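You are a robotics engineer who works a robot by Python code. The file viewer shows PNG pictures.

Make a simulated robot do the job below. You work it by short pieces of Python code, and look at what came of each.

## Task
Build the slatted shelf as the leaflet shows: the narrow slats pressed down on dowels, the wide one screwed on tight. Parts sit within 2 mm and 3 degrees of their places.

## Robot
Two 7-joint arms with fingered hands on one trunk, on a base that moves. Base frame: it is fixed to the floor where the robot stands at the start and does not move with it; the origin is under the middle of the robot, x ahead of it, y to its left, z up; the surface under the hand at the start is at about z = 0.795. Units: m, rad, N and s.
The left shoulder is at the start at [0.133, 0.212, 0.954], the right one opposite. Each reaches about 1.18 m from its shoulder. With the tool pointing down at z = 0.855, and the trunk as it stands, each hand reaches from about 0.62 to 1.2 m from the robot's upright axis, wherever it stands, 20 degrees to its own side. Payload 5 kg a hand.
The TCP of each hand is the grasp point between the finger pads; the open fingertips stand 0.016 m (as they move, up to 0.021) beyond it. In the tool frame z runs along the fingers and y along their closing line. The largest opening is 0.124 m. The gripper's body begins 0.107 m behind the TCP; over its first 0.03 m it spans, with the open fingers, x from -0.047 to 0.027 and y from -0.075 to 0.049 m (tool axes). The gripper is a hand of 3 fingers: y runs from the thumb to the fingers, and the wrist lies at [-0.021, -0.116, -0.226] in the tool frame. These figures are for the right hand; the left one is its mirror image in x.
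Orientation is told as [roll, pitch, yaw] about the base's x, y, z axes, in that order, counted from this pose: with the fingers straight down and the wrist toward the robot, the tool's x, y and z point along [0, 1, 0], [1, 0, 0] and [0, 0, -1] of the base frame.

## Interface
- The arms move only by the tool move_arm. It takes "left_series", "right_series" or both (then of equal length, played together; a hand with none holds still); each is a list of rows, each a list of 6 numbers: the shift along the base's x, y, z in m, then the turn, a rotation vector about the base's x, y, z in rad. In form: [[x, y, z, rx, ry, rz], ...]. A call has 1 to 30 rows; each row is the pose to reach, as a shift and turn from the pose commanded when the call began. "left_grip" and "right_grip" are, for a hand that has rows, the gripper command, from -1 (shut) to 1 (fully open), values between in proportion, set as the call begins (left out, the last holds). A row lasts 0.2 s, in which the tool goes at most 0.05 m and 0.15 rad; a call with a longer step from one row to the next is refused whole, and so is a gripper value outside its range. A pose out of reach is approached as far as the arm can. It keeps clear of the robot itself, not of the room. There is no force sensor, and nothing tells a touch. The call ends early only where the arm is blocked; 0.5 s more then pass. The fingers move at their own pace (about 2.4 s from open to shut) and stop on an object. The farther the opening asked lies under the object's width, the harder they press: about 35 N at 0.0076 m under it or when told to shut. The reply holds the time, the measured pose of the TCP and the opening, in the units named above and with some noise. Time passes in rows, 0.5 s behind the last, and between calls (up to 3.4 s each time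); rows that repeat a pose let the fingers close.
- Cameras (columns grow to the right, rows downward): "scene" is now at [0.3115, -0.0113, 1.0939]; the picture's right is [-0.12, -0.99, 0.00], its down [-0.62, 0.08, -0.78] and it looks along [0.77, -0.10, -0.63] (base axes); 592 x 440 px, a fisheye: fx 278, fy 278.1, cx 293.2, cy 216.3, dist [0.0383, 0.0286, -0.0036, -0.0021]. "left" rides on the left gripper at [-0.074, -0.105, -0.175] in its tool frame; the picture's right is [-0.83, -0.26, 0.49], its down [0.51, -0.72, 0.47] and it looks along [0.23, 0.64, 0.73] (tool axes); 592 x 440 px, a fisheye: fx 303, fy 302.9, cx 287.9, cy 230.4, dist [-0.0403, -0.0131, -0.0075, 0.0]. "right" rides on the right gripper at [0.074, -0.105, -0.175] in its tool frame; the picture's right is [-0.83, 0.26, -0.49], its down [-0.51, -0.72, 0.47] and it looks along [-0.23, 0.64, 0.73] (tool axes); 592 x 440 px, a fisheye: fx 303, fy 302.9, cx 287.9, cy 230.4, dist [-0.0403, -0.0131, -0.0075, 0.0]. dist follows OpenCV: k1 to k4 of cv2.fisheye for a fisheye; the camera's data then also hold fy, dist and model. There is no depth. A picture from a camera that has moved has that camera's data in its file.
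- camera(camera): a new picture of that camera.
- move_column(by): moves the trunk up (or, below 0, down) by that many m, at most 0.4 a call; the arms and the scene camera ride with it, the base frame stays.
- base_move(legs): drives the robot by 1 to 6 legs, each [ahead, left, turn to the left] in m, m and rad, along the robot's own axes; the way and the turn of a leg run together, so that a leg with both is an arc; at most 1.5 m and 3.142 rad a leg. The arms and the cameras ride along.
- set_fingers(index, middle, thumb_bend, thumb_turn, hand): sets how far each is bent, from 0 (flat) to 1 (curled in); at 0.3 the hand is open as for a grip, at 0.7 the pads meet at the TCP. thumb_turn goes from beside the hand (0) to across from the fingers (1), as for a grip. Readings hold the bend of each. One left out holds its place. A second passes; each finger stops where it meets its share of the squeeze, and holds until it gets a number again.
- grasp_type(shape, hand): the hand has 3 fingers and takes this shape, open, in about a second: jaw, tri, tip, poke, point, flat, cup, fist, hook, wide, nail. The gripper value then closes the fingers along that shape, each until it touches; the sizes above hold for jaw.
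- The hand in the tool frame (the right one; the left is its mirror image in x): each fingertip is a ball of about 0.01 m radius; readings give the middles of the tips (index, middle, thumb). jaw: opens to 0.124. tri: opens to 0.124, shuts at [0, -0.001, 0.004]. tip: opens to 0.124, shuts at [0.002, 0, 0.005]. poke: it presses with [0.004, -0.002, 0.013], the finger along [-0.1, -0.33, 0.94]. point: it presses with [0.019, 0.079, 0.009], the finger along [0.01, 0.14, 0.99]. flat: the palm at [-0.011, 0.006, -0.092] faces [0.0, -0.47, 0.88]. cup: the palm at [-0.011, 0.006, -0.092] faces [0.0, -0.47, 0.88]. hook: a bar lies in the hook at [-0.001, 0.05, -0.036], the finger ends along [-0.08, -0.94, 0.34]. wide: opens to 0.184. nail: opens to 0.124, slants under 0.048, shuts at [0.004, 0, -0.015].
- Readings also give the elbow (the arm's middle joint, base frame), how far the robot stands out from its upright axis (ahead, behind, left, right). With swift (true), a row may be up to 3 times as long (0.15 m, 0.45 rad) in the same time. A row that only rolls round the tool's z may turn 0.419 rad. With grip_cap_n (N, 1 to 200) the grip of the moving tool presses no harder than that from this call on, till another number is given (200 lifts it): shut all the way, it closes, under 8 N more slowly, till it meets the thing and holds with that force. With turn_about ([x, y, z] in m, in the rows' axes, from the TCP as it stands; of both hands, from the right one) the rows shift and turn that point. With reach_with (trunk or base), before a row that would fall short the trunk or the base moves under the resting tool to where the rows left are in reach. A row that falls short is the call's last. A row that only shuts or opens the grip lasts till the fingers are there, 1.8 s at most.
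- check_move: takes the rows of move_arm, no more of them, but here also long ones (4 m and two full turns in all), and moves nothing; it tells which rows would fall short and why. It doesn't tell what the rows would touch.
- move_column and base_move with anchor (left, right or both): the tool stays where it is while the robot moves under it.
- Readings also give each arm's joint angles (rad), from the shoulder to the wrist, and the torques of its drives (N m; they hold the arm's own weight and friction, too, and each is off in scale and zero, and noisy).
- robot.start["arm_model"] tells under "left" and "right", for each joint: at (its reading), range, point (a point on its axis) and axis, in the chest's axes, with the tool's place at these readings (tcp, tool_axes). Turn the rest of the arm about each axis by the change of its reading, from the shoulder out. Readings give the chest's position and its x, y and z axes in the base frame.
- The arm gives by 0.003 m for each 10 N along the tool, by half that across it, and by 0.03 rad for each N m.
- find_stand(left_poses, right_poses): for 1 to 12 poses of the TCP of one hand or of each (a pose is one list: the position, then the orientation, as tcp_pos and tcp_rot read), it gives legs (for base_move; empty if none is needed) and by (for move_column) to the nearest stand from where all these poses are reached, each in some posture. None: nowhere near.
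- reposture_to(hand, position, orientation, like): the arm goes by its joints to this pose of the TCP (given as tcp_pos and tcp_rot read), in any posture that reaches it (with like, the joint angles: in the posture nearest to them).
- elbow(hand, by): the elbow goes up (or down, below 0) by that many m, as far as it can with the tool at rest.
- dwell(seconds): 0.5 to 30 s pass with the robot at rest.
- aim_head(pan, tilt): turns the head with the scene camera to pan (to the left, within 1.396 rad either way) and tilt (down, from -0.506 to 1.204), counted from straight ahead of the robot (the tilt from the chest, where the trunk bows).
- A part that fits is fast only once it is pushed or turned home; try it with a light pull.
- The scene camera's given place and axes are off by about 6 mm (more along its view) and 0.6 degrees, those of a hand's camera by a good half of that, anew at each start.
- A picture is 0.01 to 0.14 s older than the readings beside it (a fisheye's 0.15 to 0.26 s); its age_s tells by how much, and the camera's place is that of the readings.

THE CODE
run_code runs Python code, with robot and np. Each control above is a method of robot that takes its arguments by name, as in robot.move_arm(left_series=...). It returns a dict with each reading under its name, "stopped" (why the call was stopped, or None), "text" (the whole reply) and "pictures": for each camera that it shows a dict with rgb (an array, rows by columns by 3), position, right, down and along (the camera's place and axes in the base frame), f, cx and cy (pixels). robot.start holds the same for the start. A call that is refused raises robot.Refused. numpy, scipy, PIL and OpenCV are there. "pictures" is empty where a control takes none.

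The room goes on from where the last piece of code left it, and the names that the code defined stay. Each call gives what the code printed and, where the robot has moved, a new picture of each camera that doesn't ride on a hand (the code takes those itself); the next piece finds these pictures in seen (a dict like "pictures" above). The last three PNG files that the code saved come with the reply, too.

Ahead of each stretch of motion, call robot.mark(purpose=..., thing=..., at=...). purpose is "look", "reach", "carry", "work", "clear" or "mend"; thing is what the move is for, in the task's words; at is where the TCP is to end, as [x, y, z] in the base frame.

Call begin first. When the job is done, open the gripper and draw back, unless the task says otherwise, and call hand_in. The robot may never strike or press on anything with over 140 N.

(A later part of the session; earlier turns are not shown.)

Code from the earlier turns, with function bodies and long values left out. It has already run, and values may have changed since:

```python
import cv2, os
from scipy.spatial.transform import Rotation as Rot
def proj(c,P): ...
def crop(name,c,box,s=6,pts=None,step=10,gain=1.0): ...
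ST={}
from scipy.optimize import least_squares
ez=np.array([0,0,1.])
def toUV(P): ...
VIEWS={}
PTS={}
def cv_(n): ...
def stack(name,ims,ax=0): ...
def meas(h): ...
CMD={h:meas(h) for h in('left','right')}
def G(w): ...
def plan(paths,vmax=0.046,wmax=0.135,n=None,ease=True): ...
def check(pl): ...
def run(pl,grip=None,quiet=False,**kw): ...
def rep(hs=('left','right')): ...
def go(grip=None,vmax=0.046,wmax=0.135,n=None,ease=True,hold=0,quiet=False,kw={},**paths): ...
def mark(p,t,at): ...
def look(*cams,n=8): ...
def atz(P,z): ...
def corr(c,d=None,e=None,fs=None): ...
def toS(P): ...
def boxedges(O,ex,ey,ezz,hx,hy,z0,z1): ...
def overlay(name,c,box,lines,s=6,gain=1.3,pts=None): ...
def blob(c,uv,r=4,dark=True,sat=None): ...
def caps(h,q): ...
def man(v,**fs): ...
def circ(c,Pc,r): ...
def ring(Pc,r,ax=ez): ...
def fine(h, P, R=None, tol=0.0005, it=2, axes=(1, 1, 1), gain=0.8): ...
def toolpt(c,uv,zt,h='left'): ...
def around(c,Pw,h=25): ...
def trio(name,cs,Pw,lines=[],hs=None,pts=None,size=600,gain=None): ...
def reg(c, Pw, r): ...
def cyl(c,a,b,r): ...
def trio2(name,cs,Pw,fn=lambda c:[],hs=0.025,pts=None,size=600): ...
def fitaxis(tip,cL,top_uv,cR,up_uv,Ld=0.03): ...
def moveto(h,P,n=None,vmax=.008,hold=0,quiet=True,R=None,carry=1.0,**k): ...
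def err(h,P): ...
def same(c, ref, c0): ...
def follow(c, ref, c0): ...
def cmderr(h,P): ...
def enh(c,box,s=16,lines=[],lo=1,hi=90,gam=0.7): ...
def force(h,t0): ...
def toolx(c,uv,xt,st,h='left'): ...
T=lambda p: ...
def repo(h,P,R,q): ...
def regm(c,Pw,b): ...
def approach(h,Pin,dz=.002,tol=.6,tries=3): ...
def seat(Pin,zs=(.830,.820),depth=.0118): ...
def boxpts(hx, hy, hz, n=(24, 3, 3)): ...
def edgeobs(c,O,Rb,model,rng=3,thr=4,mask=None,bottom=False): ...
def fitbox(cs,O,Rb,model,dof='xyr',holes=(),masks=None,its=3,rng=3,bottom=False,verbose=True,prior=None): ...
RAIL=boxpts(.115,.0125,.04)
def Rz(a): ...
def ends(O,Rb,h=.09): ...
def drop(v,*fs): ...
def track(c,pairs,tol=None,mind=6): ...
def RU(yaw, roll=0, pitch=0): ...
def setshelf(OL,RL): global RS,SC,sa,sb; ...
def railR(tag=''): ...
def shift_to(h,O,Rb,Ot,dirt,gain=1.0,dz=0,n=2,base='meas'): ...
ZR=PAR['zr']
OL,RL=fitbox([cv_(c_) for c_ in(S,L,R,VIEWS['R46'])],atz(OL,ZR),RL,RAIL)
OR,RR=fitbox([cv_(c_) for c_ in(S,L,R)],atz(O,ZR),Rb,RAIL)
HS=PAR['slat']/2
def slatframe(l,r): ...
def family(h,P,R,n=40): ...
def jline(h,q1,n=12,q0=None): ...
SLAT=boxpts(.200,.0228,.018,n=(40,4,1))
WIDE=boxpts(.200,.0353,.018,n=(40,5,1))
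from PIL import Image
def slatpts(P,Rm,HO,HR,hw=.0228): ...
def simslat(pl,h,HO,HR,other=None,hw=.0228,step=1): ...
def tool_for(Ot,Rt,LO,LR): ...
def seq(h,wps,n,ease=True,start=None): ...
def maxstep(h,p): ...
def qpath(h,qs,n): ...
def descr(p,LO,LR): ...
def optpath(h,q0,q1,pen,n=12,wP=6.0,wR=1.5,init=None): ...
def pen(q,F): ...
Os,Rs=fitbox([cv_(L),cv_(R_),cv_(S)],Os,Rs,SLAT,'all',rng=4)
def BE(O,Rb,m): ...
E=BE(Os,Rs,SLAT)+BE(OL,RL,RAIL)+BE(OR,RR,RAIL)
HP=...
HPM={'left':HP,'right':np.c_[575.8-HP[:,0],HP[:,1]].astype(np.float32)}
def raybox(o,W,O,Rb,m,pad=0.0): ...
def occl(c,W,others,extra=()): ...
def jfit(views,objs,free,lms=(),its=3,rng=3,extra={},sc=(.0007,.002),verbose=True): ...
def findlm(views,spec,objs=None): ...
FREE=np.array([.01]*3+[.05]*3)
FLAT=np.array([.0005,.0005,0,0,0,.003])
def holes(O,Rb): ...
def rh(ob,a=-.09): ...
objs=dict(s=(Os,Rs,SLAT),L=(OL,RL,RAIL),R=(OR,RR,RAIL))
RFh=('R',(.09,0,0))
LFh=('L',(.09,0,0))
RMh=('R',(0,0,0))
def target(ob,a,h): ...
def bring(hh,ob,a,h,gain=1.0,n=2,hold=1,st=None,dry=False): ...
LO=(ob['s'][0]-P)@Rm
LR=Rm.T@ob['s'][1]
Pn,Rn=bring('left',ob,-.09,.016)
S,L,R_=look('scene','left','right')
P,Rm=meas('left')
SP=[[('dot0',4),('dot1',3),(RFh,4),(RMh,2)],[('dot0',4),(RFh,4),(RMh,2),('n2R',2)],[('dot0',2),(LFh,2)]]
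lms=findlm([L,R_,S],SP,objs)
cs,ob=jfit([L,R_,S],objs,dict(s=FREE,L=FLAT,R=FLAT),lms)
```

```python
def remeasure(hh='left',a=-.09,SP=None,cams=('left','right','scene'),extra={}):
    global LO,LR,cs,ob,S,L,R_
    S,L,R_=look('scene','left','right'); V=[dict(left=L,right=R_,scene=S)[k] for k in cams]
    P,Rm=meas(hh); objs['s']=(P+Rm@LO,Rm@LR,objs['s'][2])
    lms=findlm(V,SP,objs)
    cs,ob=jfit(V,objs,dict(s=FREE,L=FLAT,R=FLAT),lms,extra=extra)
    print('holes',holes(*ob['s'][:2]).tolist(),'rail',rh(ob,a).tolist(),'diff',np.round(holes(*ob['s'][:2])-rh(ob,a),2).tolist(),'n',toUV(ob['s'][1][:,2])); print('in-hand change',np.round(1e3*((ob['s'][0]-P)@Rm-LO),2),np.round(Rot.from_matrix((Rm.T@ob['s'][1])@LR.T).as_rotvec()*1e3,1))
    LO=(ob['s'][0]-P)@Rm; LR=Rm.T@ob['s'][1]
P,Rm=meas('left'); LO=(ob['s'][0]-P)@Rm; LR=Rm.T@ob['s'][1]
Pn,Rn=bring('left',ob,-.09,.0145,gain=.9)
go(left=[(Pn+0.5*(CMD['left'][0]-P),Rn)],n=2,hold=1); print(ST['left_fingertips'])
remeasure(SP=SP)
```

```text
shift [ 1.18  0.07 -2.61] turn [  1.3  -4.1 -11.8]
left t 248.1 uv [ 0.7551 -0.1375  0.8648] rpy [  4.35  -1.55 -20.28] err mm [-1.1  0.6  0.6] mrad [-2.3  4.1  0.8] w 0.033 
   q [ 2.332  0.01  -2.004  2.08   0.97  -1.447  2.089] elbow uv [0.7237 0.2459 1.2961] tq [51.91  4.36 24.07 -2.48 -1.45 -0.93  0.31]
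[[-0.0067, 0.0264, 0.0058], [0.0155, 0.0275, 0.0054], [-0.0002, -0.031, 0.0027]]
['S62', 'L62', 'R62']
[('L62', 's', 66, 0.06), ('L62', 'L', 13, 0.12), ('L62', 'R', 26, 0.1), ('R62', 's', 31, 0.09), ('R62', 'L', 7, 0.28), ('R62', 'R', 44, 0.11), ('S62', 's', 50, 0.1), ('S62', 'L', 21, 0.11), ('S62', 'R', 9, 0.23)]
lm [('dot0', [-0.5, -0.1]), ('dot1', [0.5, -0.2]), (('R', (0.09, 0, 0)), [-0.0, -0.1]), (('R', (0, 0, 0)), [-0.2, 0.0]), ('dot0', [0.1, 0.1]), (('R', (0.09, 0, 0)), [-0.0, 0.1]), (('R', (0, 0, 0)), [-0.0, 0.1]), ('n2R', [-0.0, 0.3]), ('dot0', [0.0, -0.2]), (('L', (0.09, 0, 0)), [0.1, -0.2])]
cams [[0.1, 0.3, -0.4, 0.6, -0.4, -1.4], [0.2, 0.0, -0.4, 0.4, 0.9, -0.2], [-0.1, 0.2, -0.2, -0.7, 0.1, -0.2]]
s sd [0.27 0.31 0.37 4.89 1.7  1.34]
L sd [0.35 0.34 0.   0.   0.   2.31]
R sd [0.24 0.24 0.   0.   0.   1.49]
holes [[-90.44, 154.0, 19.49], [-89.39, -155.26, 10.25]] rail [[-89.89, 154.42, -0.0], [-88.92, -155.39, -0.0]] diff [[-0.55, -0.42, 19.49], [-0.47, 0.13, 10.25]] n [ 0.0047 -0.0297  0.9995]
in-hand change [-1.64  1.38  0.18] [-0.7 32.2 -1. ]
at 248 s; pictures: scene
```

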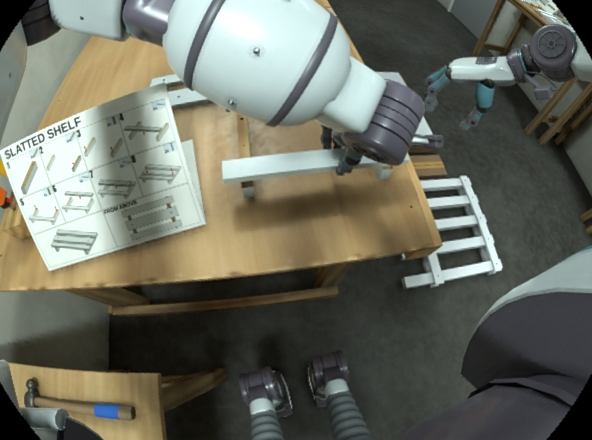

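```python
lms=findlm([L,R_,S],SP,objs)
o2=dict(ob)
cs,ob=jfit([L,R_,S],o2,dict(s=FREE,L=np.array([.002,.002,.001,.01,.01,.01]),R=np.array([.003,.003,.003,.02,.02,.02])),lms)
print(holes(*ob['s'][:2]),rh(ob),rh(ob,.09),toUV(ob['R'][1][:,2]))
E=BE(*ob['s'])+BE(*ob['L'])+BE(*ob['R'])
a=overlay(None,cs[1],(110,160,320,260),E,s=6); b=overlay(None,corr(VIEWS['R61']),(110,160,320,260),[],s=6)
c_=overlay(None,corr(VIEWS['R62']),(110,160,320,260),[],s=6)
stack('a.png',[b,c_]); Image.fromarray(a).save('b.png')
overlay('c.png',cs[0],(100,90,560,420),E,s=3);
```

```text
[('L62', 's', 66, 0.06), ('L62', 'L', 12, 0.13), ('L62', 'R', 26, 0.05), ('R62', 's', 31, 0.08), ('R62', 'L', 7, 0.18), ('R62', 'R', 44, 0.09), ('S62', 's', 49, 0.1), ('S62', 'L', 21, 0.14), ('S62', 'R', 9, 0.1)]
lm [('dot0', [-0.2, -0.0]), ('dot1', [0.4, -0.3]), (('R', (0.09, 0, 0)), [0.0, -0.1]), (('R', (0, 0, 0)), [-0.2, -0.1]), ('dot0', [-0.1, -0.0]), (('R', (0.09, 0, 0)), [-0.1, 0.1]), (('R', (0, 0, 0)), [0.1, 0.1]), ('n2R', [-0.1, 0.0]), ('dot0', [0.0, -0.1]), (('L', (0.09, 0, 0)), [0.1, -0.0])]
cams [[0.0, 0.2, 0.1, 0.8, -0.0, -0.5], [0.5, 0.0, -0.2, -0.3, 0.5, 0.5], [-0.0, 0.0, -0.1, -0.4, 0.2, 0.1]]
s sd [0.25 0.32 0.47 4.98 1.94 1.45]
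L sd [0.51 0.51 0.61 9.33 4.36 3.5 ]
R sd [ 0.3   0.25  0.41 10.18  2.62  1.69]
[[ -89.82  153.99   19.3 ]
 [ -89.02 -155.26    9.88]] [[ -89.33  154.12    0.15]
 [ -88.41 -155.49   -0.26]] [[  90.67  154.55   -0.73]
 [  91.59 -155.79   -0.59]] [ 0.0025 -0.021   0.9998]
at 248 s; pictures: a.png, b.png, c.png
```

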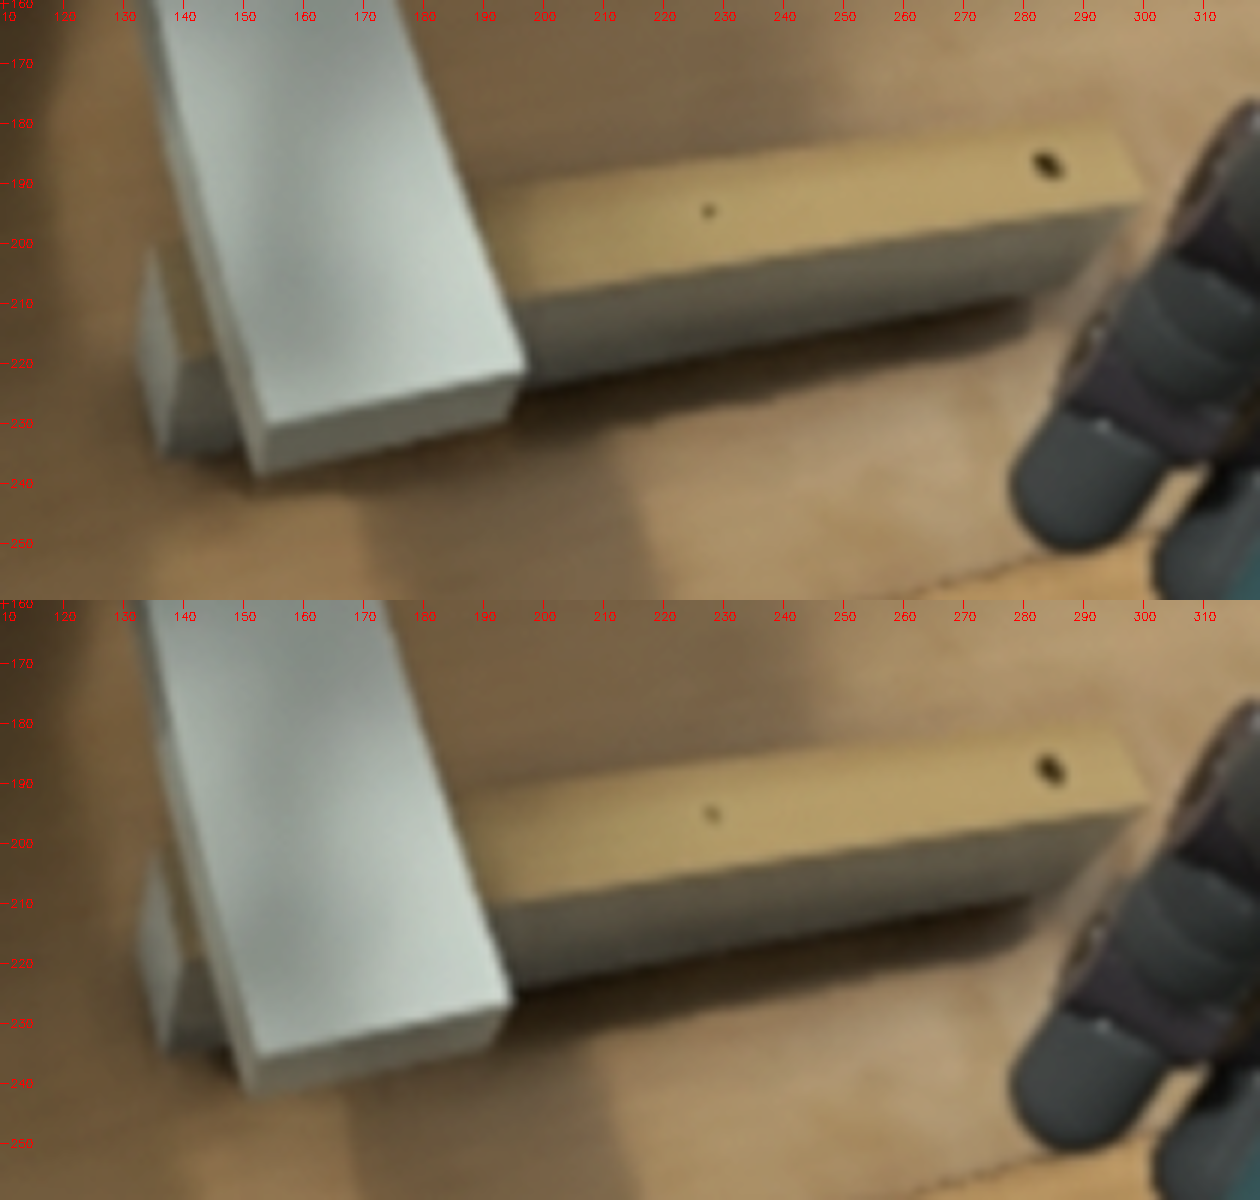

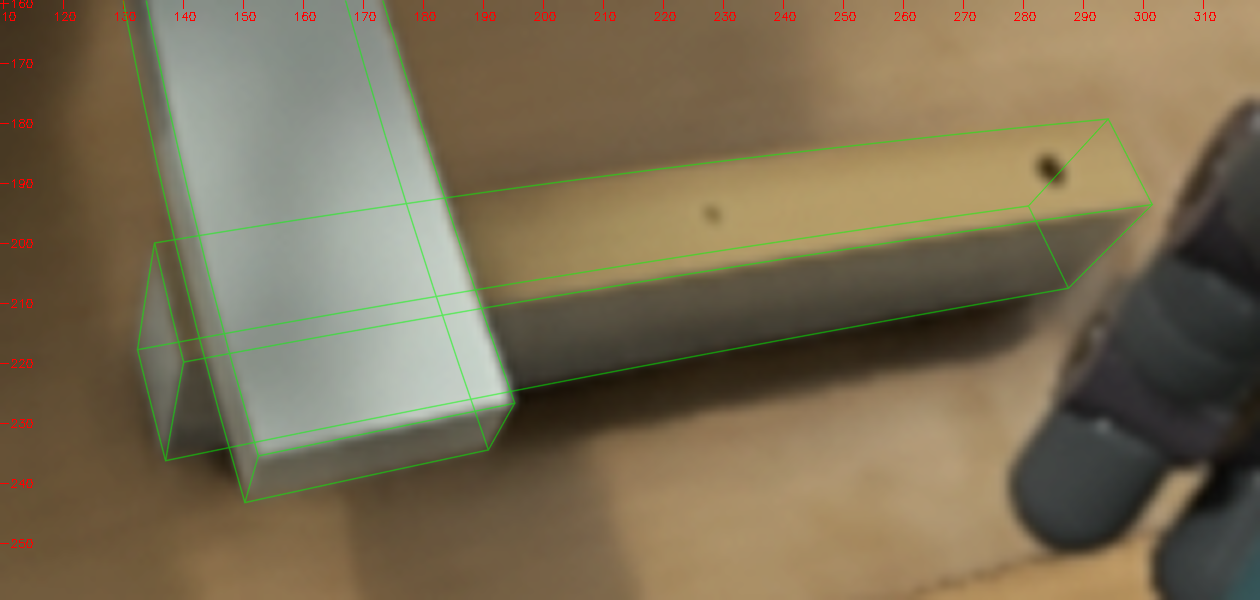

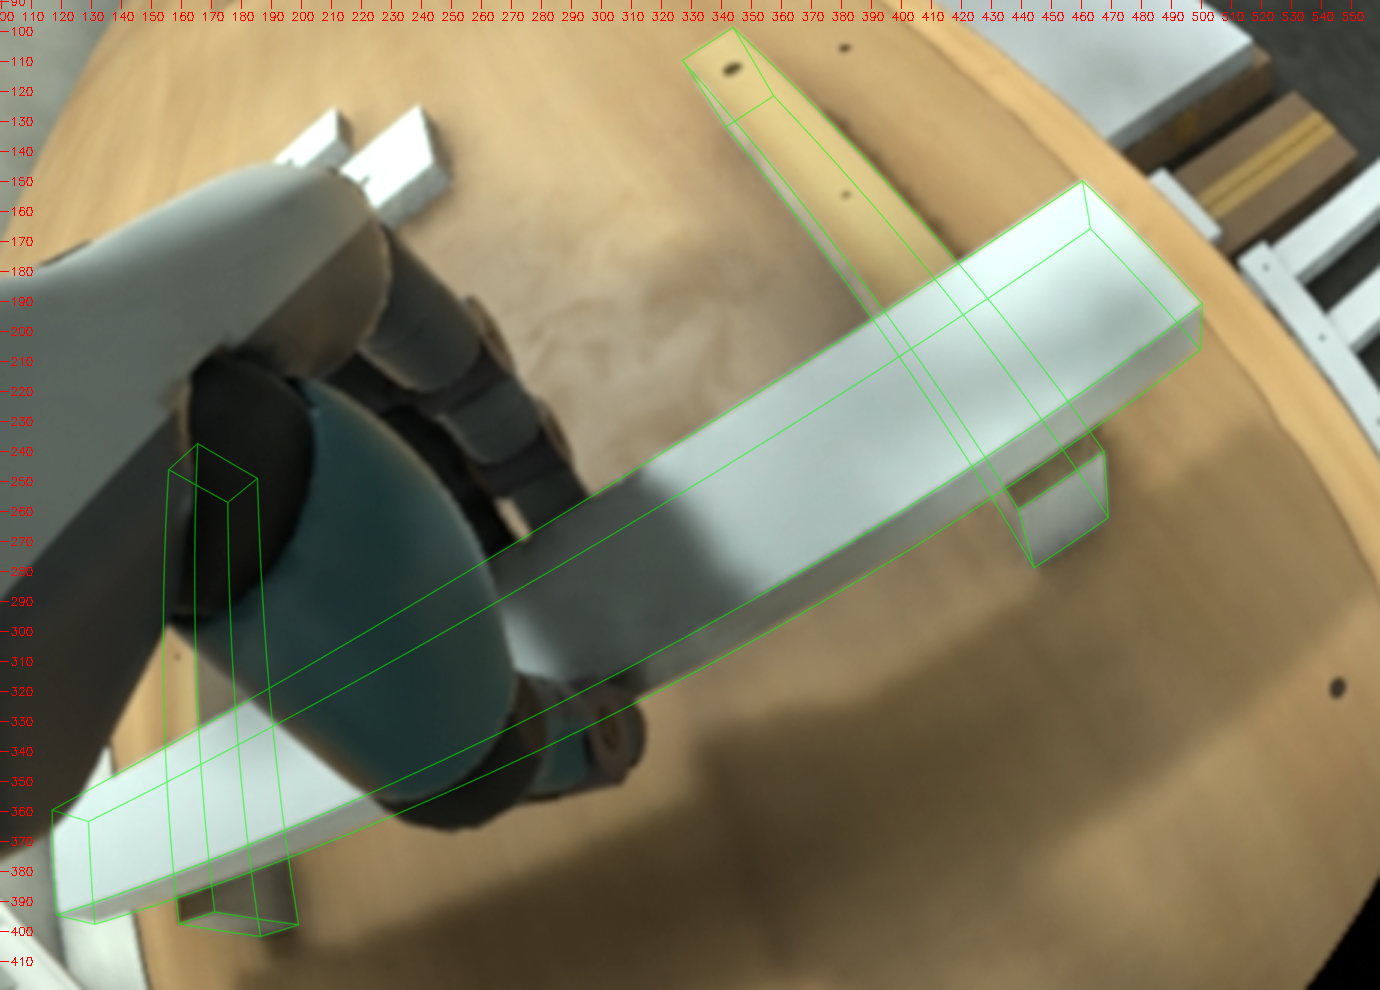

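```python
DLp=OL-.09*RL[:,0]
ims=[enh(corr(VIEWS[n]),(212,150,282,210),s=8,lines=[],hi=99,gam=.9) for n in('S59','S60','S61','S62')]
stack('a.png',[np.concatenate(ims[:2],1),np.concatenate(ims[2:],1)])
ims=[enh(corr(VIEWS[n]),(105,340,225,420),s=6,lines=[],hi=97,gam=.6) for n in('L60','L61','L62')]+[enh(cs[0],(105,340,225,420),s=6,lines=E,hi=97,gam=.6)]
stack('b.png',[np.concatenate(ims[:2],1),np.concatenate(ims[2:],1)])
trio2('c.png',[corr(VIEWS[n]) for n in('L58','R58','S58')],DLp+[0,0,.006],lambda c:cyl(c,DLp,ez,.004,0,.012) if False else [np.array([DLp,DLp+[0,0,.012]])],hs=.02)
```

```text
at 248 s; pictures: a.png, b.png, c.png
```

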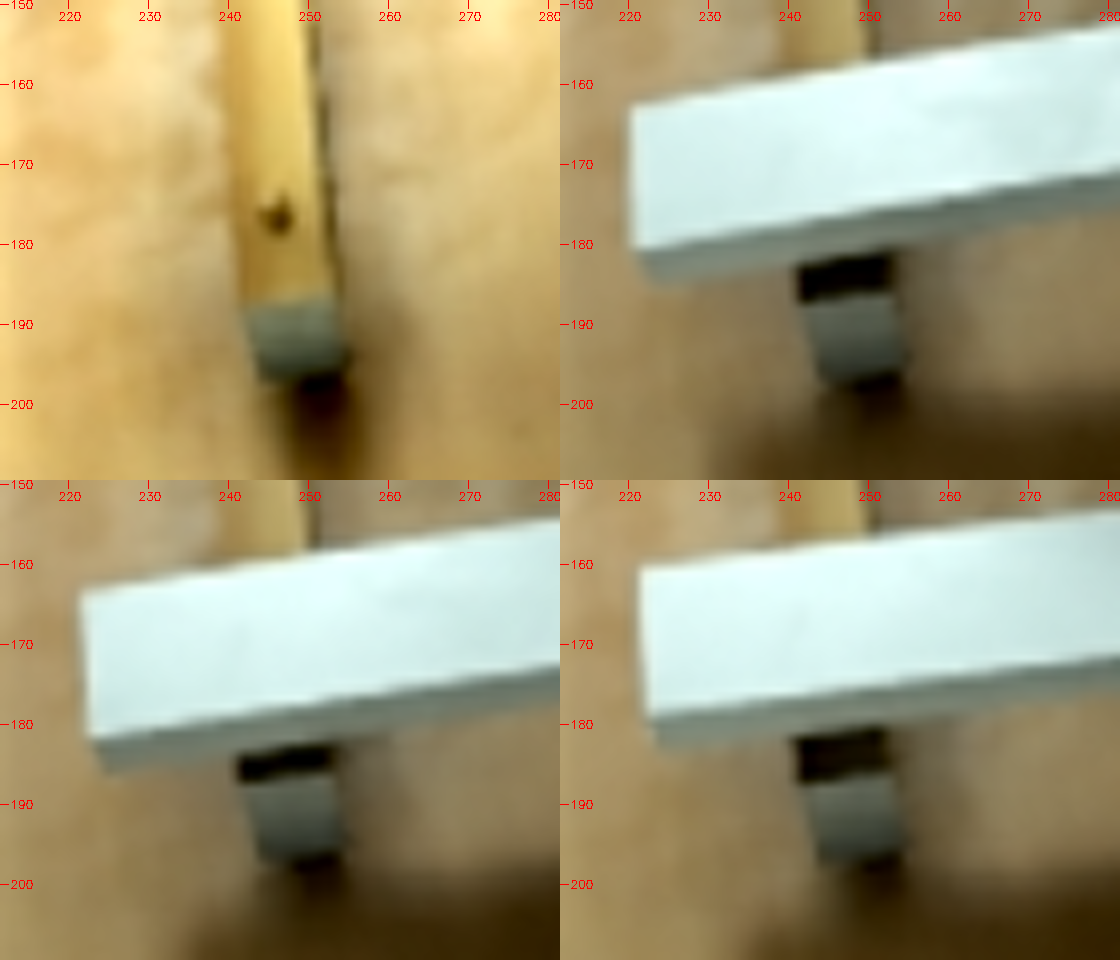

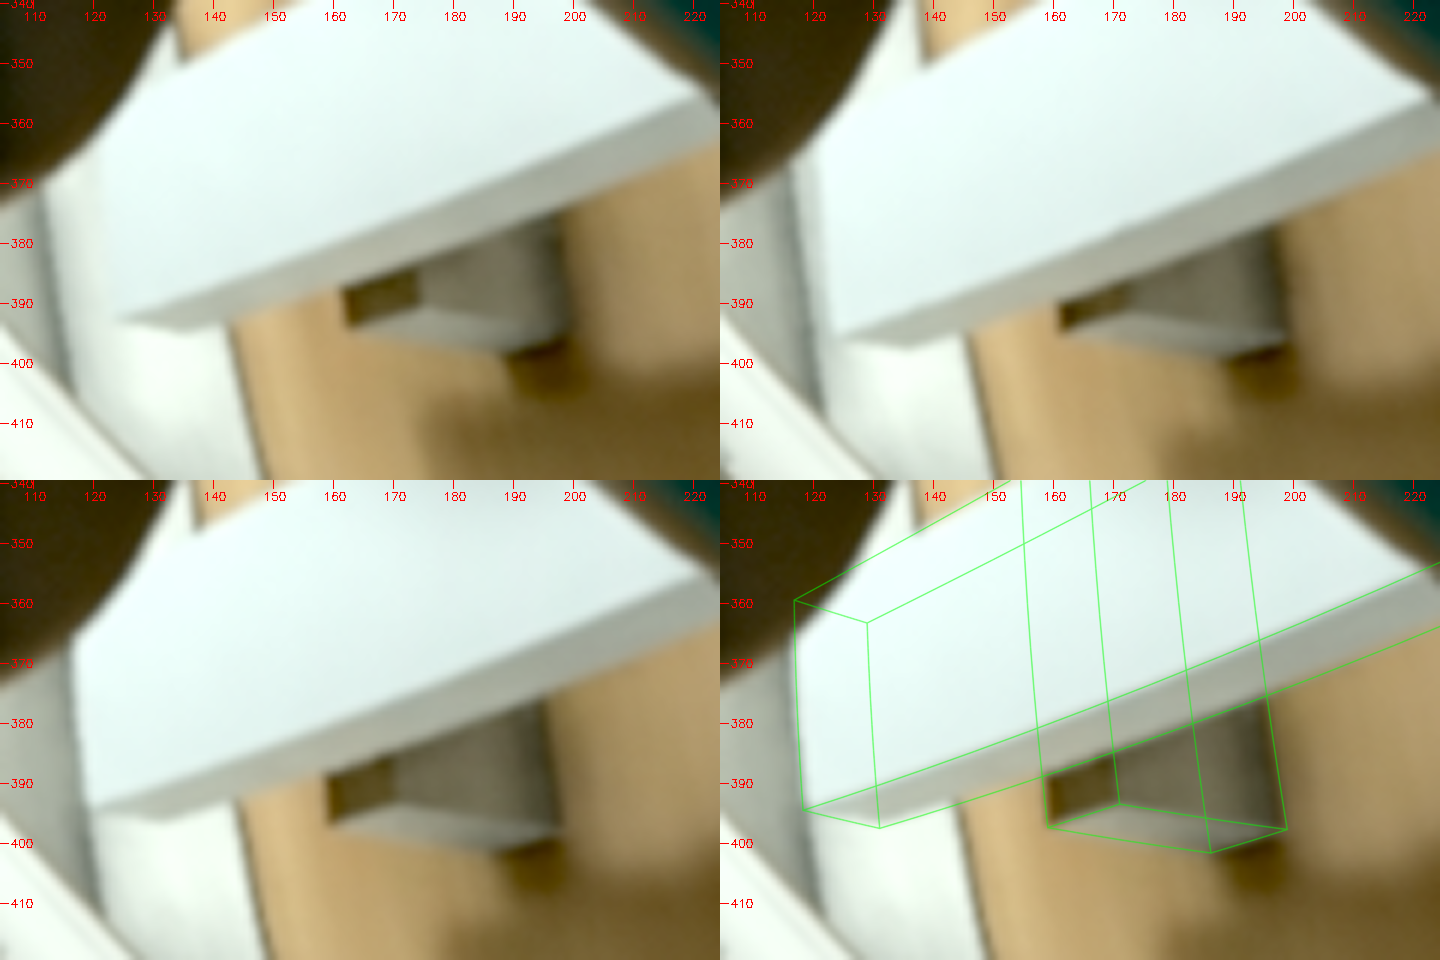

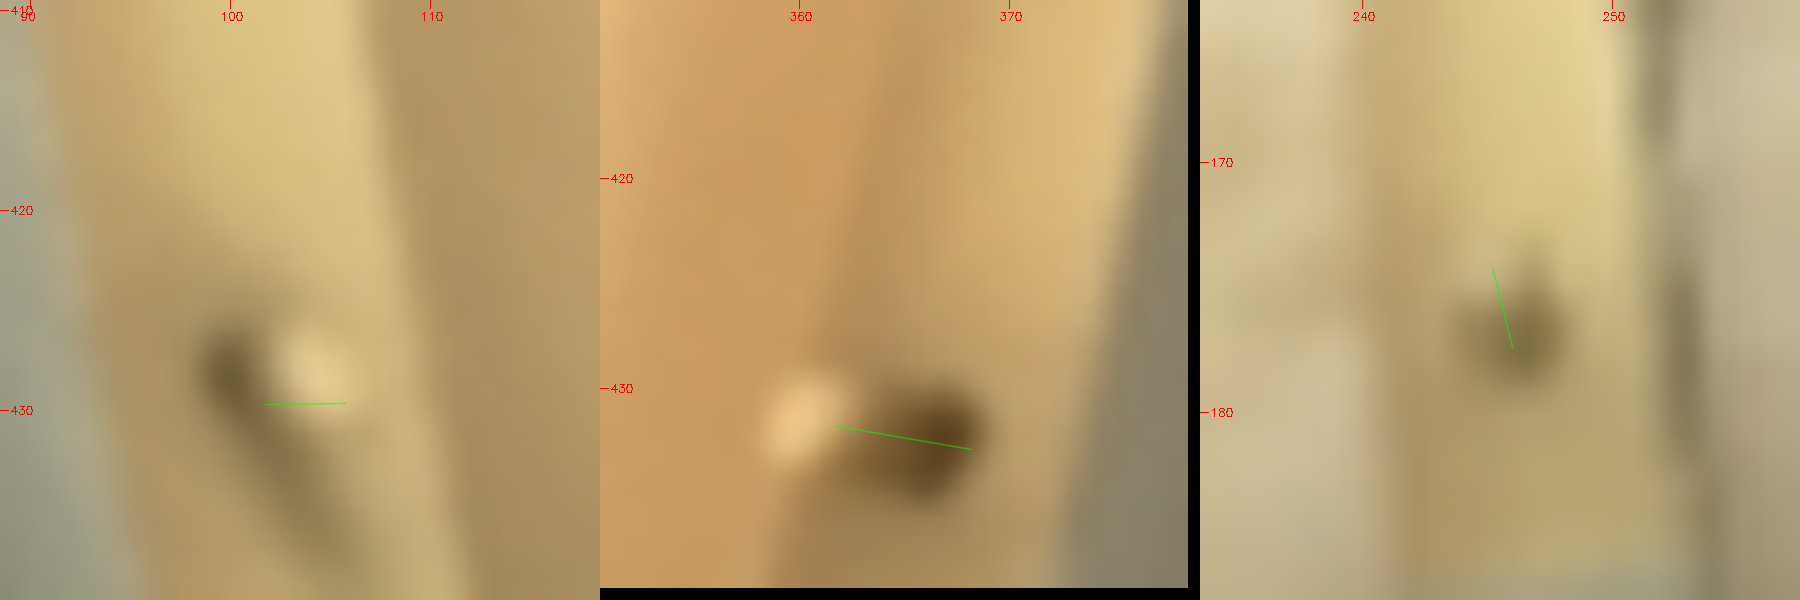

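```python
P,Rm=meas('left'); LO=(ob['s'][0]-P)@Rm; LR=Rm.T@ob['s'][1]
Pn,Rn=bring('left',ob,-.09,.009,gain=1.0)
t0=np.array(ST['left_joint torques'])
mark('work','first narrow slat',Pn)
go(left=[(Pn+0.5*(CMD['left'][0]-P),Rn)],n=3,hold=1); print(ST['left_fingertips'],force('left',t0))
FLAT=np.array([.001,.001,0,0,0,.004])
remeasure(SP=SP)
```

```text
shift [ 0.5   0.43 -4.43] turn [-30.3  -4.6   0.3]
left t 249.0 uv [ 0.7558 -0.1372  0.8606] rpy [  2.64  -1.55 -20.23] err mm [-0.3  0.1  0.5] mrad [ 0.3  3.7 -0.2] w 0.033 
   q [ 2.318  0.028 -2.007  2.091  0.942 -1.431  2.107] elbow uv [0.7259 0.254  1.2871] tq [50.55  2.79 24.15 -1.34 -1.14 -0.73  0.3 ]
[[-0.0067, 0.0264, 0.0058], [0.0155, 0.0275, 0.0054], [-0.0002, -0.031, 0.0027]] [2.  0.3 0.5]
['S63', 'L63', 'R63']
rej L63 ('R', (0, 0, 0)) [ 2.  -0.3] 13.8
rej S63 ('L', (0.09, 0, 0)) [-1.5  5.1] 3.8
[('L63', 's', 66, 0.06), ('L63', 'L', 11, 0.09), ('L63', 'R', 26, 0.07), ('R63', 's', 32, 0.08), ('R63', 'L', 7, 0.13), ('R63', 'R', 43, 0.09), ('S63', 's', 48, 0.12), ('S63', 'L', 15, 0.09), ('S63', 'R', 8, 0.12)]
lm [('dot0', [-0.9, -0.0]), ('dot1', [0.0, -0.0]), (('R', (0.09, 0, 0)), [-0.2, -0.4]), ('dot0', [0.0, 0.0]), (('R', (0.09, 0, 0)), [0.0, 0.0]), (('R', (0, 0, 0)), [0.3, 0.1]), ('n2R', [-0.2, 0.0]), ('dot0', [-0.0, 0.0])]
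cams [[-1.0, 0.3, -1.0, 1.6, -3.7, -0.4], [0.3, -0.2, -0.5, 0.8, -0.1, -0.2], [-0.1, -0.1, -0.2, 0.1, -0.2, 0.3]]
s sd [0.25 0.34 0.45 4.74 1.97 1.4 ]
L sd [0.45 0.45 0.   0.   0.   3.1 ]
R sd [0.24 0.21 0.   0.   0.   1.53]
holes [[-91.58, 153.95, 9.95], [-89.35, -155.44, 9.91]] rail [[-89.59, 154.04, -0.0], [-89.05, -155.96, -0.0]] diff [[-1.99, -0.09, 9.95], [-0.3, 0.52, 9.91]] n [ 0.0018 -0.0001  1.    ]
in-hand change [ 0.13 -1.81 -0.73] [-1.7 -0.2 -4.5]
at 249 s; pictures: scene
```

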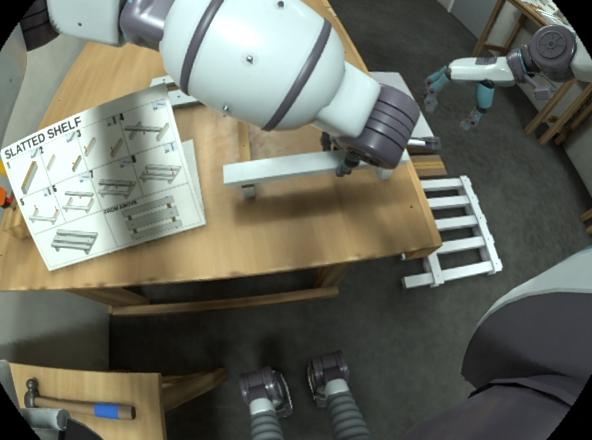

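```python
SP2=[[('dot0',4),('dot1',3),(RFh,4),(RMh,3)],[('dot0',4),(RFh,4),(RMh,2),('n2R',2)],[('dot0',2)]]
objs['R']=ob['R']; objs['L']=ob['L']
remeasure(SP=SP2); rep(['left'])
E=BE(*ob['s'])+BE(*ob['L'])+BE(*ob['R'])
a=enh(cs[2],(212,150,282,210),s=12,lines=E,hi=99,gam=.9); b=enh(cs[0],(105,330,225,420),s=8,lines=E,hi=97,gam=.6)
stack('a.png',[a,b],1)
```

```text
['S64', 'L64', 'R64']
[('L64', 's', 66, 0.05), ('L64', 'L', 11, 0.1), ('L64', 'R', 26, 0.06), ('R64', 's', 33, 0.1), ('R64', 'L', 7, 0.15), ('R64', 'R', 43, 0.09), ('S64', 's', 48, 0.12), ('S64', 'L', 15, 0.08), ('S64', 'R', 8, 0.12)]
lm [('dot0', [-0.9, 0.0]), ('dot1', [0.0, 0.0]), (('R', (0.09, 0, 0)), [-0.2, -0.3]), (('R', (0, 0, 0)), [0.0, -0.2]), ('dot0', [-0.0, 0.0]), (('R', (0.09, 0, 0)), [0.0, 0.0]), (('R', (0, 0, 0)), [0.3, 0.1]), ('n2R', [-0.2, 0.0]), ('dot0', [-0.0, 0.0])]
cams [[-1.0, 0.2, -1.1, 1.6, -3.8, -0.2], [0.3, -0.2, -0.5, 0.7, -0.0, -0.1], [-0.1, -0.1, -0.1, 0.3, -0.2, 0.6]]
s sd [0.25 0.34 0.43 4.73 1.94 1.39]
L sd [0.45 0.44 0.   0.   0.   3.11]
R sd [0.24 0.2  0.   0.   0.   1.53]
holes [[-91.52, 153.9, 10.09], [-89.32, -155.49, 9.96]] rail [[-89.5, 153.84, -0.0], [-88.99, -156.0, -0.0]] diff [[-2.02, 0.06, 10.09], [-0.33, 0.51, 9.96]] n [ 0.0017 -0.0003  1.    ]
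in-hand change [-0.05  0.05 -0.09] [-0.1  0.3  0.1]
left t 249.0 uv [ 0.7558 -0.1372  0.8606] rpy [  2.64  -1.55 -20.23] err mm [-0.3  0.1  0.5] mrad [ 0.3  3.7 -0.2] w 0.033 
   q [ 2.318  0.028 -2.007  2.091  0.942 -1.431  2.107] elbow uv [0.7259 0.254  1.2871] tq [50.55  2.79 24.15 -1.34 -1.14 -0.73  0.3 ]
at 249 s; pictures: a.png
```

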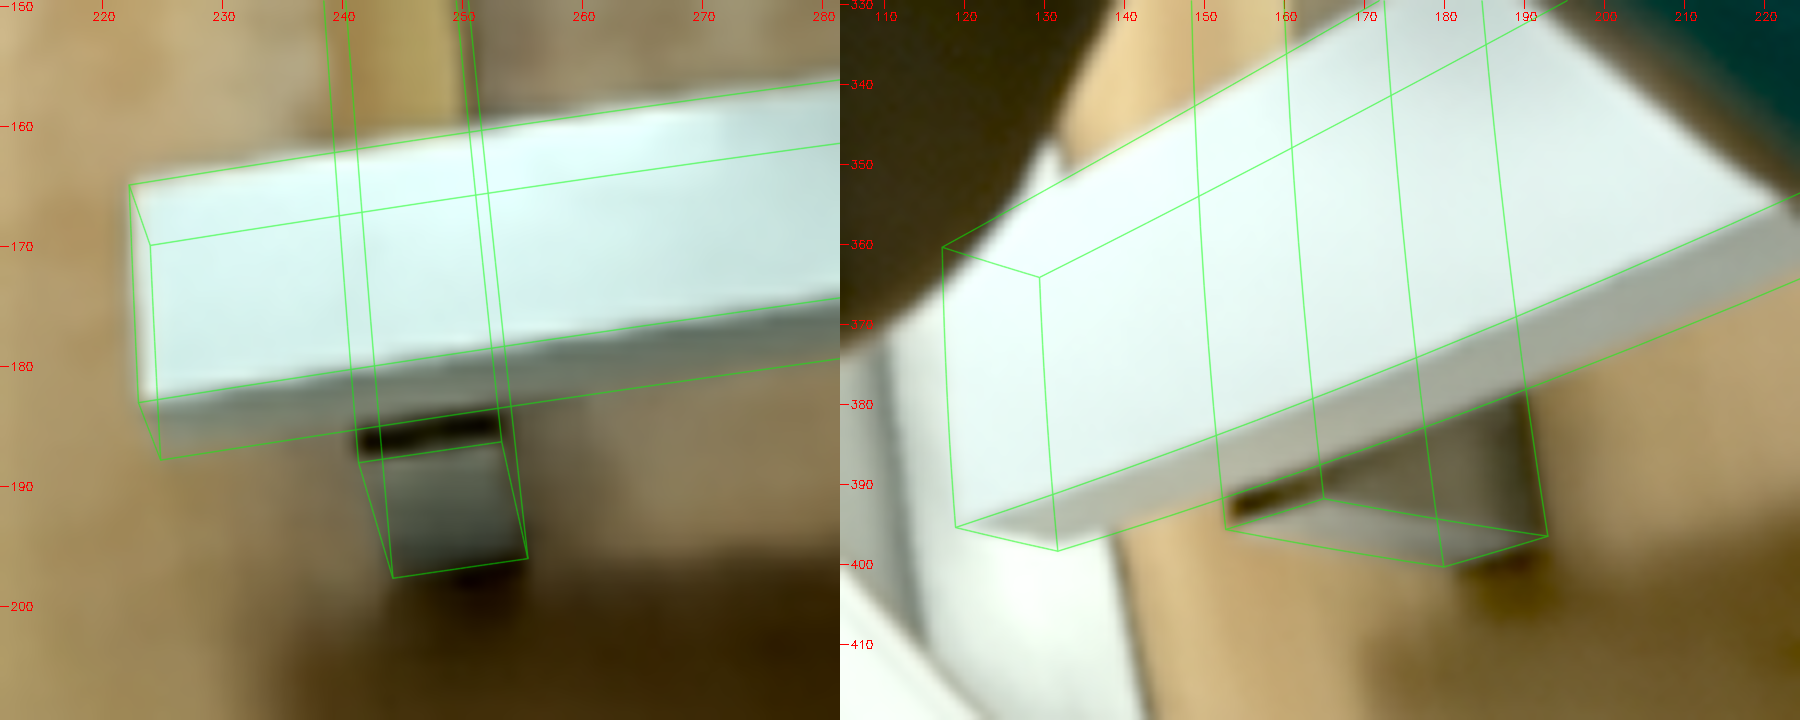

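```python
P,Rm=meas('left'); Pc,Rc=CMD['left']
piv=ob['s'][0]-HS*ob['s'][1][:,0]; Q=Rz(-0.0065)
Pn=piv+Q@(Pc-piv); t0=np.array(ST['left_joint torques'])
run({'left':[(Pn,Q@Rc),(Pn+[0,0,-.0015],Q@Rc),(Pn+[0,0,-.003],Q@Rc),(Pn+[0,0,-.003],Q@Rc)]}); print(ST['left_fingertips'],force('left',t0))
remeasure(SP=SP2)
```

```text
left t 250.0 uv [ 0.7559 -0.1385  0.8597] rpy [  2.52  -1.6  -20.74] err mm [-0.9 -1.2  2.6] mrad [-1.6  2.7 -2.7] w 0.0335 
   q [ 2.325  0.026 -2.016  2.091  0.937 -1.417  2.107] elbow uv [0.724  0.2525 1.2891] tq [49.63  5.61 21.11 -1.72 -1.11 -0.95  0.27]
[[-0.0067, 0.0264, 0.0058], [0.0155, 0.0275, 0.0054], [-0.0002, -0.031, 0.0027]] [-2.6 -1.6  4.4]
['S65', 'L65', 'R65']
[('L65', 's', 63, 0.07), ('L65', 'L', 14, 0.12), ('L65', 'R', 26, 0.05), ('R65', 's', 33, 0.08), ('R65', 'L', 7, 0.12), ('R65', 'R', 42, 0.08), ('S65', 's', 50, 0.11), ('S65', 'L', 16, 0.1), ('S65', 'R', 9, 0.21)]
lm [('dot0', [0.0, 0.0]), ('dot1', [0.8, 0.1]), (('R', (0.09, 0, 0)), [-0.1, -0.1]), (('R', (0, 0, 0)), [-0.0, -0.2]), ('dot0', [0.1, 0.0]), (('R', (0.09, 0, 0)), [-0.1, 0.3]), (('R', (0, 0, 0)), [-0.0, 0.0]), ('n2R', [-0.1, 0.4]), ('dot0', [-0.0, -0.1])]
cams [[0.1, -0.1, -1.3, 0.7, 0.3, -2.6], [-0.1, 0.0, 0.5, 0.4, -0.9, -1.0], [-0.2, -0.1, -0.1, 0.1, -0.6, 0.0]]
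s sd [0.24 0.35 0.49 5.02 2.36 1.67]
L sd [0.42 0.44 0.   0.   0.   3.14]
R sd [0.23 0.24 0.   0.   0.   1.56]
holes [[-89.0, 153.94, 7.35], [-89.5, -155.46, 7.96]] rail [[-88.78, 153.78, -0.0], [-89.12, -156.01, -0.0]] diff [[-0.22, 0.16, 7.35], [-0.38, 0.55, 7.96]] n [0.0085 0.0022 1.    ]
in-hand change [1.36 0.83 1.48] [ 7.8 -0.4  0. ]
at 250 s; pictures: scene
```

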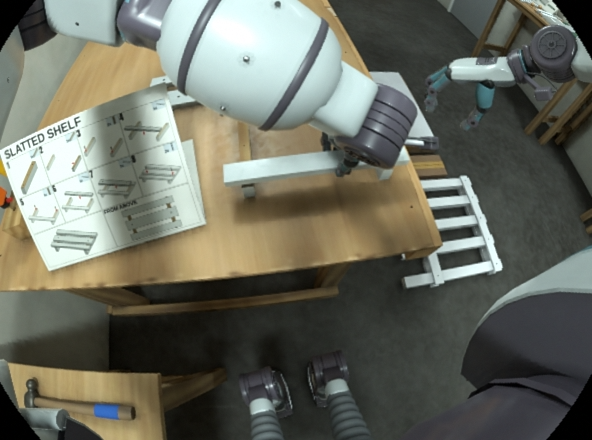

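```python
OL,RL=ob['L'][:2]; OR,RR=ob['R'][:2]; objs['L']=ob['L']; objs['R']=ob['R']; N1=ob['s']
hl=N1[0]+HS*N1[1][:,0]; hr=N1[0]-HS*N1[1][:,0]
RpL=RU(2,0); RpR=RU(45,0); CP=np.array([-.003,.003,0])
PpL=atz(hl-RpL@(CP*[-1,1,1]),.887); PpR=atz(hr-RpR@CP,.887)
Pc,Rc=CMD['left']
mark('clear','first narrow slat',atz(Pc,.895))
run({'left':[(Pc+[0,0,.002],Rc)]*2},dict(left=G(.060)),quiet=True); print(ST['left_fingertips'])
p1=plan(dict(left=[(atz(Pc,.892),Rc)]),n=2,ease=False)['left']
p2=seq('left',[(atz(Pc,.903)+.03*sb,RpL),(atz(PpL,.90)-.02*sb,RpL),(PpL,RpL)],8,start=p1[-1])
pr2=seq('right',[(atz(PpR,.91)-.04*sb,RpR),(PpR,RpR)],8)
pl=dict(left=p1+p2,right=[CMD['right']]*2+pr2); check(pl); print(maxstep('left',pl['left']),maxstep('right',pl['right']))
```

```text
[[-0.0069, 0.0299, 0.0047], [0.0158, 0.0291, 0.005], [0.0003, -0.0342, 0.0025]]
every row is in reach
left fingertips at the last pose, as now bent (base frame): [[0.739, -0.248, 0.882], [0.747, -0.227, 0.882], [0.679, -0.219, 0.884]]
right fingertips at the last pose, as now bent (base frame): [[0.64, -0.494, 0.882], [0.649, -0.515, 0.882], [0.564, -0.535, 0.884]]
(np.float64(0.0302303881597705), np.float64(0.028100746992758295)) (np.float64(0.024878609819154025), np.float64(1.8662375916667234e-16))
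at 251 s; pictures: scene
```

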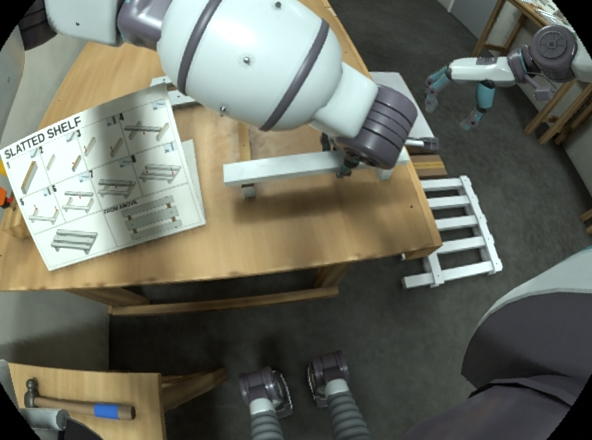

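```python
L=look('left'); print(ST['left_fingertips'])
assert ST['left_fingertips'][0][1]>.035
run({'left':p1},quiet=True)
mark('reach','first narrow slat',PpL)
run(dict(left=p2,right=pr2),dict(left=-1,right=-1)); print(ST['left_fingertips'],ST['right_fingertips'])
S,L,R_=look('scene','left','right')
Image.fromarray(np.hstack([L['rgb'],R_['rgb']])).resize((1776,660),Image.BICUBIC).save('a.png')
```

```text
['L66']
[[-0.0069, 0.0299, 0.0047], [0.0158, 0.0291, 0.005], [0.0003, -0.0342, 0.0025]]
Traceback (most recent call last):
  File "code120", line 2, in <module>
    assert ST['left_fingertips'][0][1]>.035
           ^^^^^^^^^^^^^^^^^^^^^^^^^^^^^^^^
AssertionError
at 251 s; pictures: none, as the robot has not moved
```

```python
r=robot.camera(camera='left'); print(r.keys()); print(r['text'][:1500])
L=look('left'); stack('a.png',[crop(None,VIEWS['L65'],(200,180,360,380),4,gain=1.8),crop(None,L,(200,180,360,380),4,gain=1.8)],1)
```

```text
dict_keys(['stopped', 'text', 'taken', 'pictures'])
taken
['L67']
at 251 s; pictures: a.png
```

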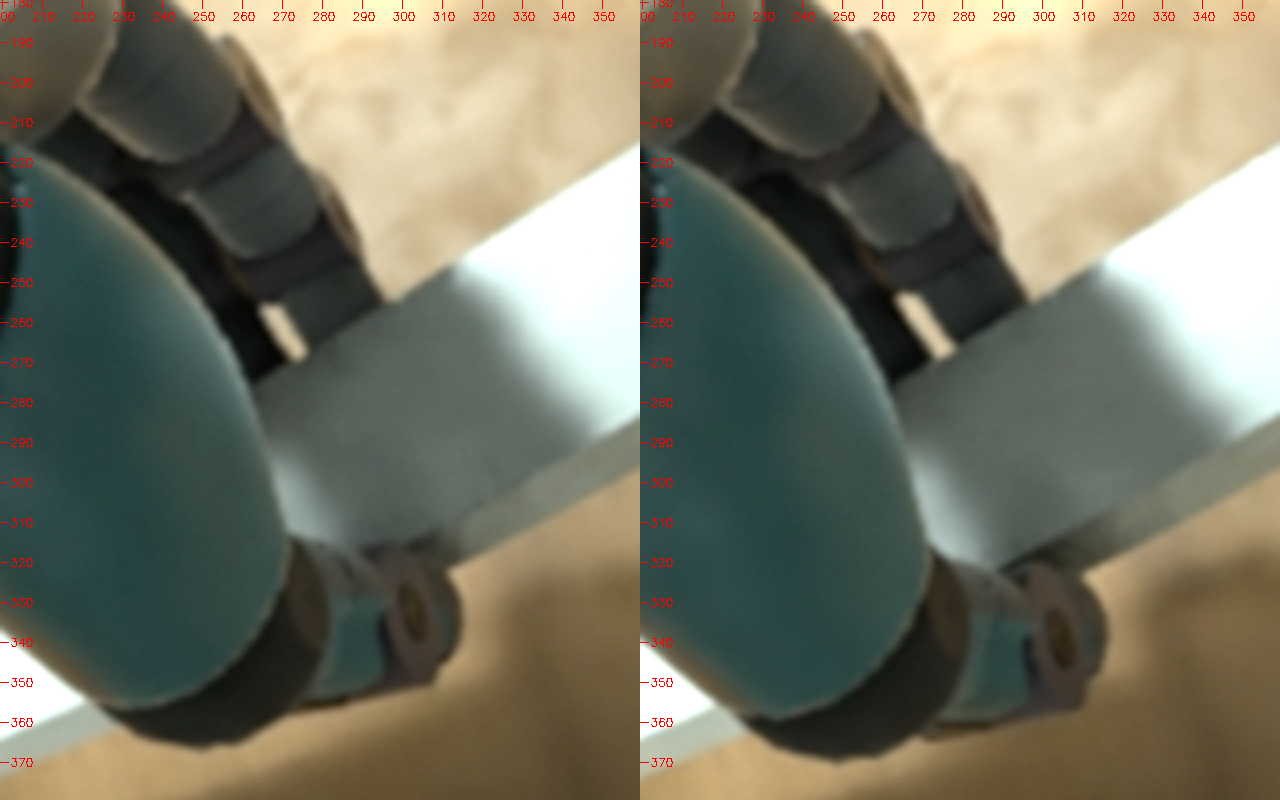

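```python
run({'left':[CMD['left']]},dict(left=G(.060)),quiet=True); print(ST['left_fingertips'])
assert ST['left_fingertips'][0][1]>.035
run({'left':p1},quiet=True)
mark('reach','first narrow slat',PpL)
run(dict(left=p2,right=pr2),dict(left=-1,right=-1)); print(ST['left_fingertips'],ST['right_fingertips'])
S,L,R_=look('scene','left','right')
Image.fromarray(np.hstack([L['rgb'],R_['rgb']])).resize((1776,660),Image.BICUBIC).save('a.png')
```

```text
[[-0.0088, 0.0402, 0.0046], [0.0151, 0.0398, 0.0043], [-0.0002, -0.0424, 0.0026]]
left t 254.4 uv [0.7445 0.0533 0.8873] rpy [  0.06   0.   -20.11] err mm [-1.7  0.9  0.3] mrad [ 1.   0.  -1.9] w 0.0211 
   q [ 2.407  0.494 -2.119  2.379  0.815 -1.297  1.993] elbow uv [0.6477 0.4628 1.3174] tq [48.59 -2.15 20.59 -0.69 -1.08 -0.51  0.29]
right t 254.4 uv [ 0.7529 -0.2507  0.8882] rpy [-0.11  0.06 22.92] err mm [-1.1  3.1  1.2] mrad [-2.1 -0.7 -1.4] w 0.013 
   q [ 0.068  2.395 -0.222  2.367 -0.696 -0.155  2.527] elbow uv [ 0.5304 -0.515   1.4966] tq [17.07 24.41  6.34 -3.18 -0.02 -1.24  0.14]
[[-0.0077, 0.017, 0.0058], [0.0158, 0.0182, 0.0046], [0.0006, -0.0224, 0.0026]] [[0.0065, 0.011, 0.0066], [-0.0146, 0.0154, 0.0045], [0.0009, -0.0218, 0.0041]]
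['S68', 'L68', 'R68']
at 255 s; pictures: scene, a.png
```

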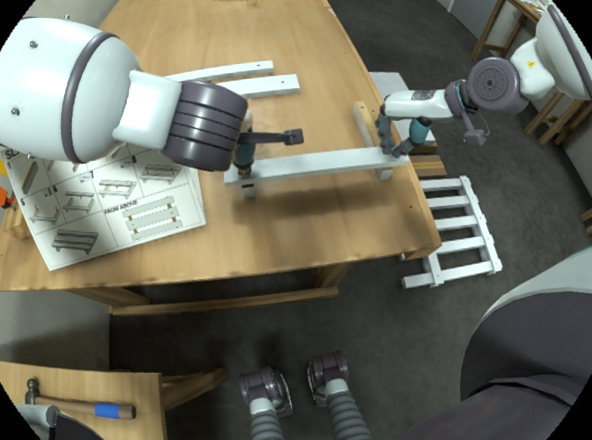

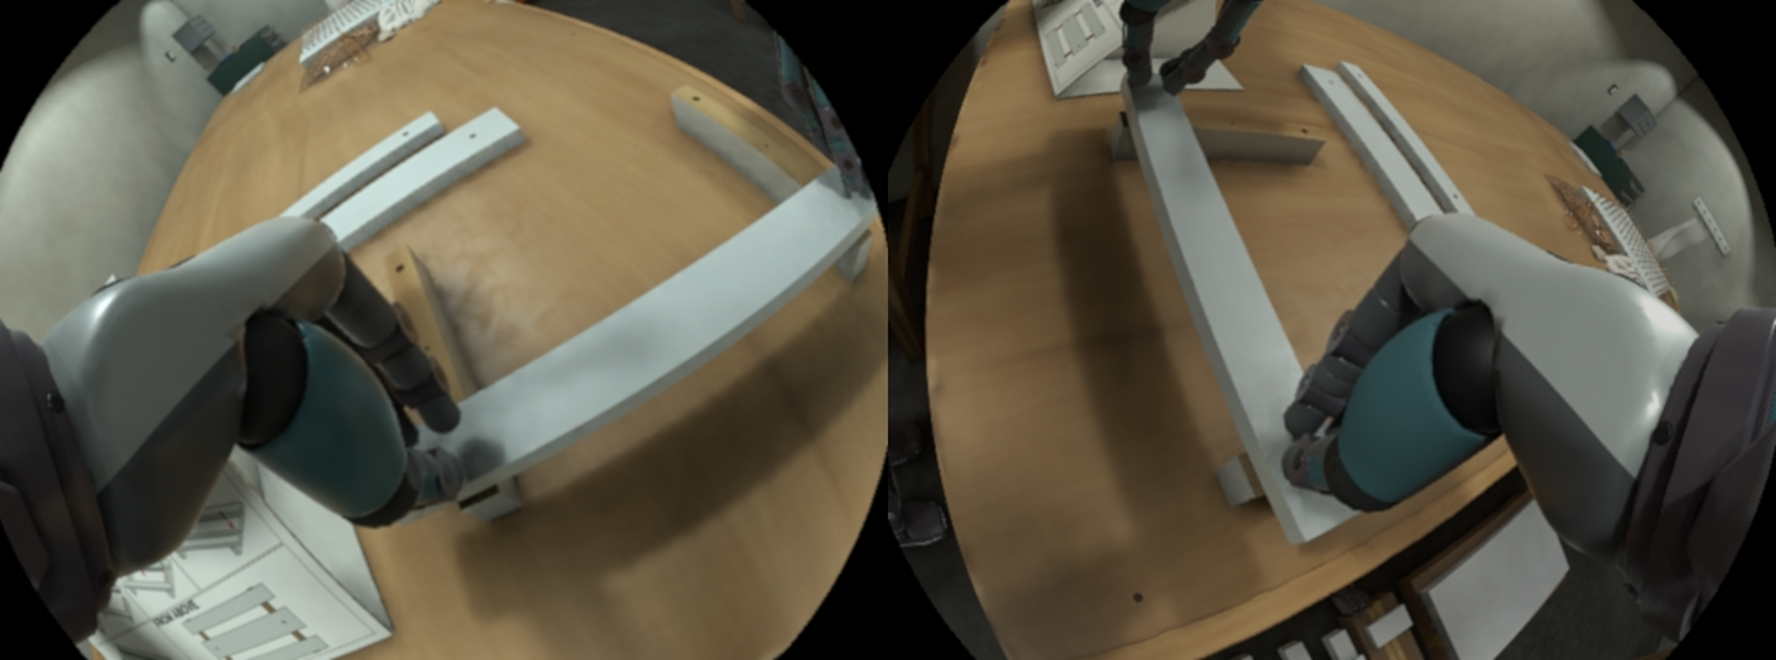

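```python
def survey(V,SP,free,objs,extra={}):
    lms=findlm(V,SP,objs); return jfit(V,objs,free,lms,extra=extra)
objs['s']=N1
SP3=[[(LFh,4),(RFh,3),('n2R',2)],[('dot0',4),(LFh,2)],[('dot0',2)]]
cs,ob=survey([L,R_,S],SP3,dict(s=FREE,L=FLAT,R=FLAT),objs)
print(holes(*ob['s'][:2]),rh(ob),rh(ob,.09),toUV(ob['s'][1][:,2]))
```

```text
[('L68', 's', 62, 0.06), ('L68', 'L', 30, 0.1), ('L68', 'R', 40, 0.13), ('R68', 's', 66, 0.06), ('R68', 'L', 37, 0.14), ('R68', 'R', 6, 0.09), ('S68', 's', 65, 0.08), ('S68', 'L', 6, 0.12), ('S68', 'R', 26, 0.14)]
lm [(('L', (0.09, 0, 0)), [0.1, -0.1]), (('R', (0.09, 0, 0)), [-0.1, -0.2]), ('n2R', [0.1, 0.1]), ('dot0', [-0.0, -0.3]), (('L', (0.09, 0, 0)), [0.3, 0.3]), ('dot0', [-0.0, 0.0])]
cams [[-1.0, 0.4, -0.4, 0.4, -1.5, -0.2], [0.2, -0.2, 0.1, 0.5, 1.6, 0.5], [-0.0, 0.0, -0.1, -0.1, -0.1, -0.3]]
s sd [0.47 0.69 1.03 8.36 4.74 2.95]
L sd [0.4  0.38 0.   0.   0.   1.99]
R sd [0.3  0.36 0.   0.   0.   2.1 ]
[[ -88.21  153.3     6.2 ]
 [ -89.38 -156.09    7.69]] [[ -88.73  153.34   -0.  ]
 [ -89.1  -156.31   -0.  ]] [[  91.27  153.33   -0.  ]
 [  90.9  -157.34   -0.  ]] [0.0156 0.0053 0.9999]
at 255 s; pictures: none, as the robot has not moved
```

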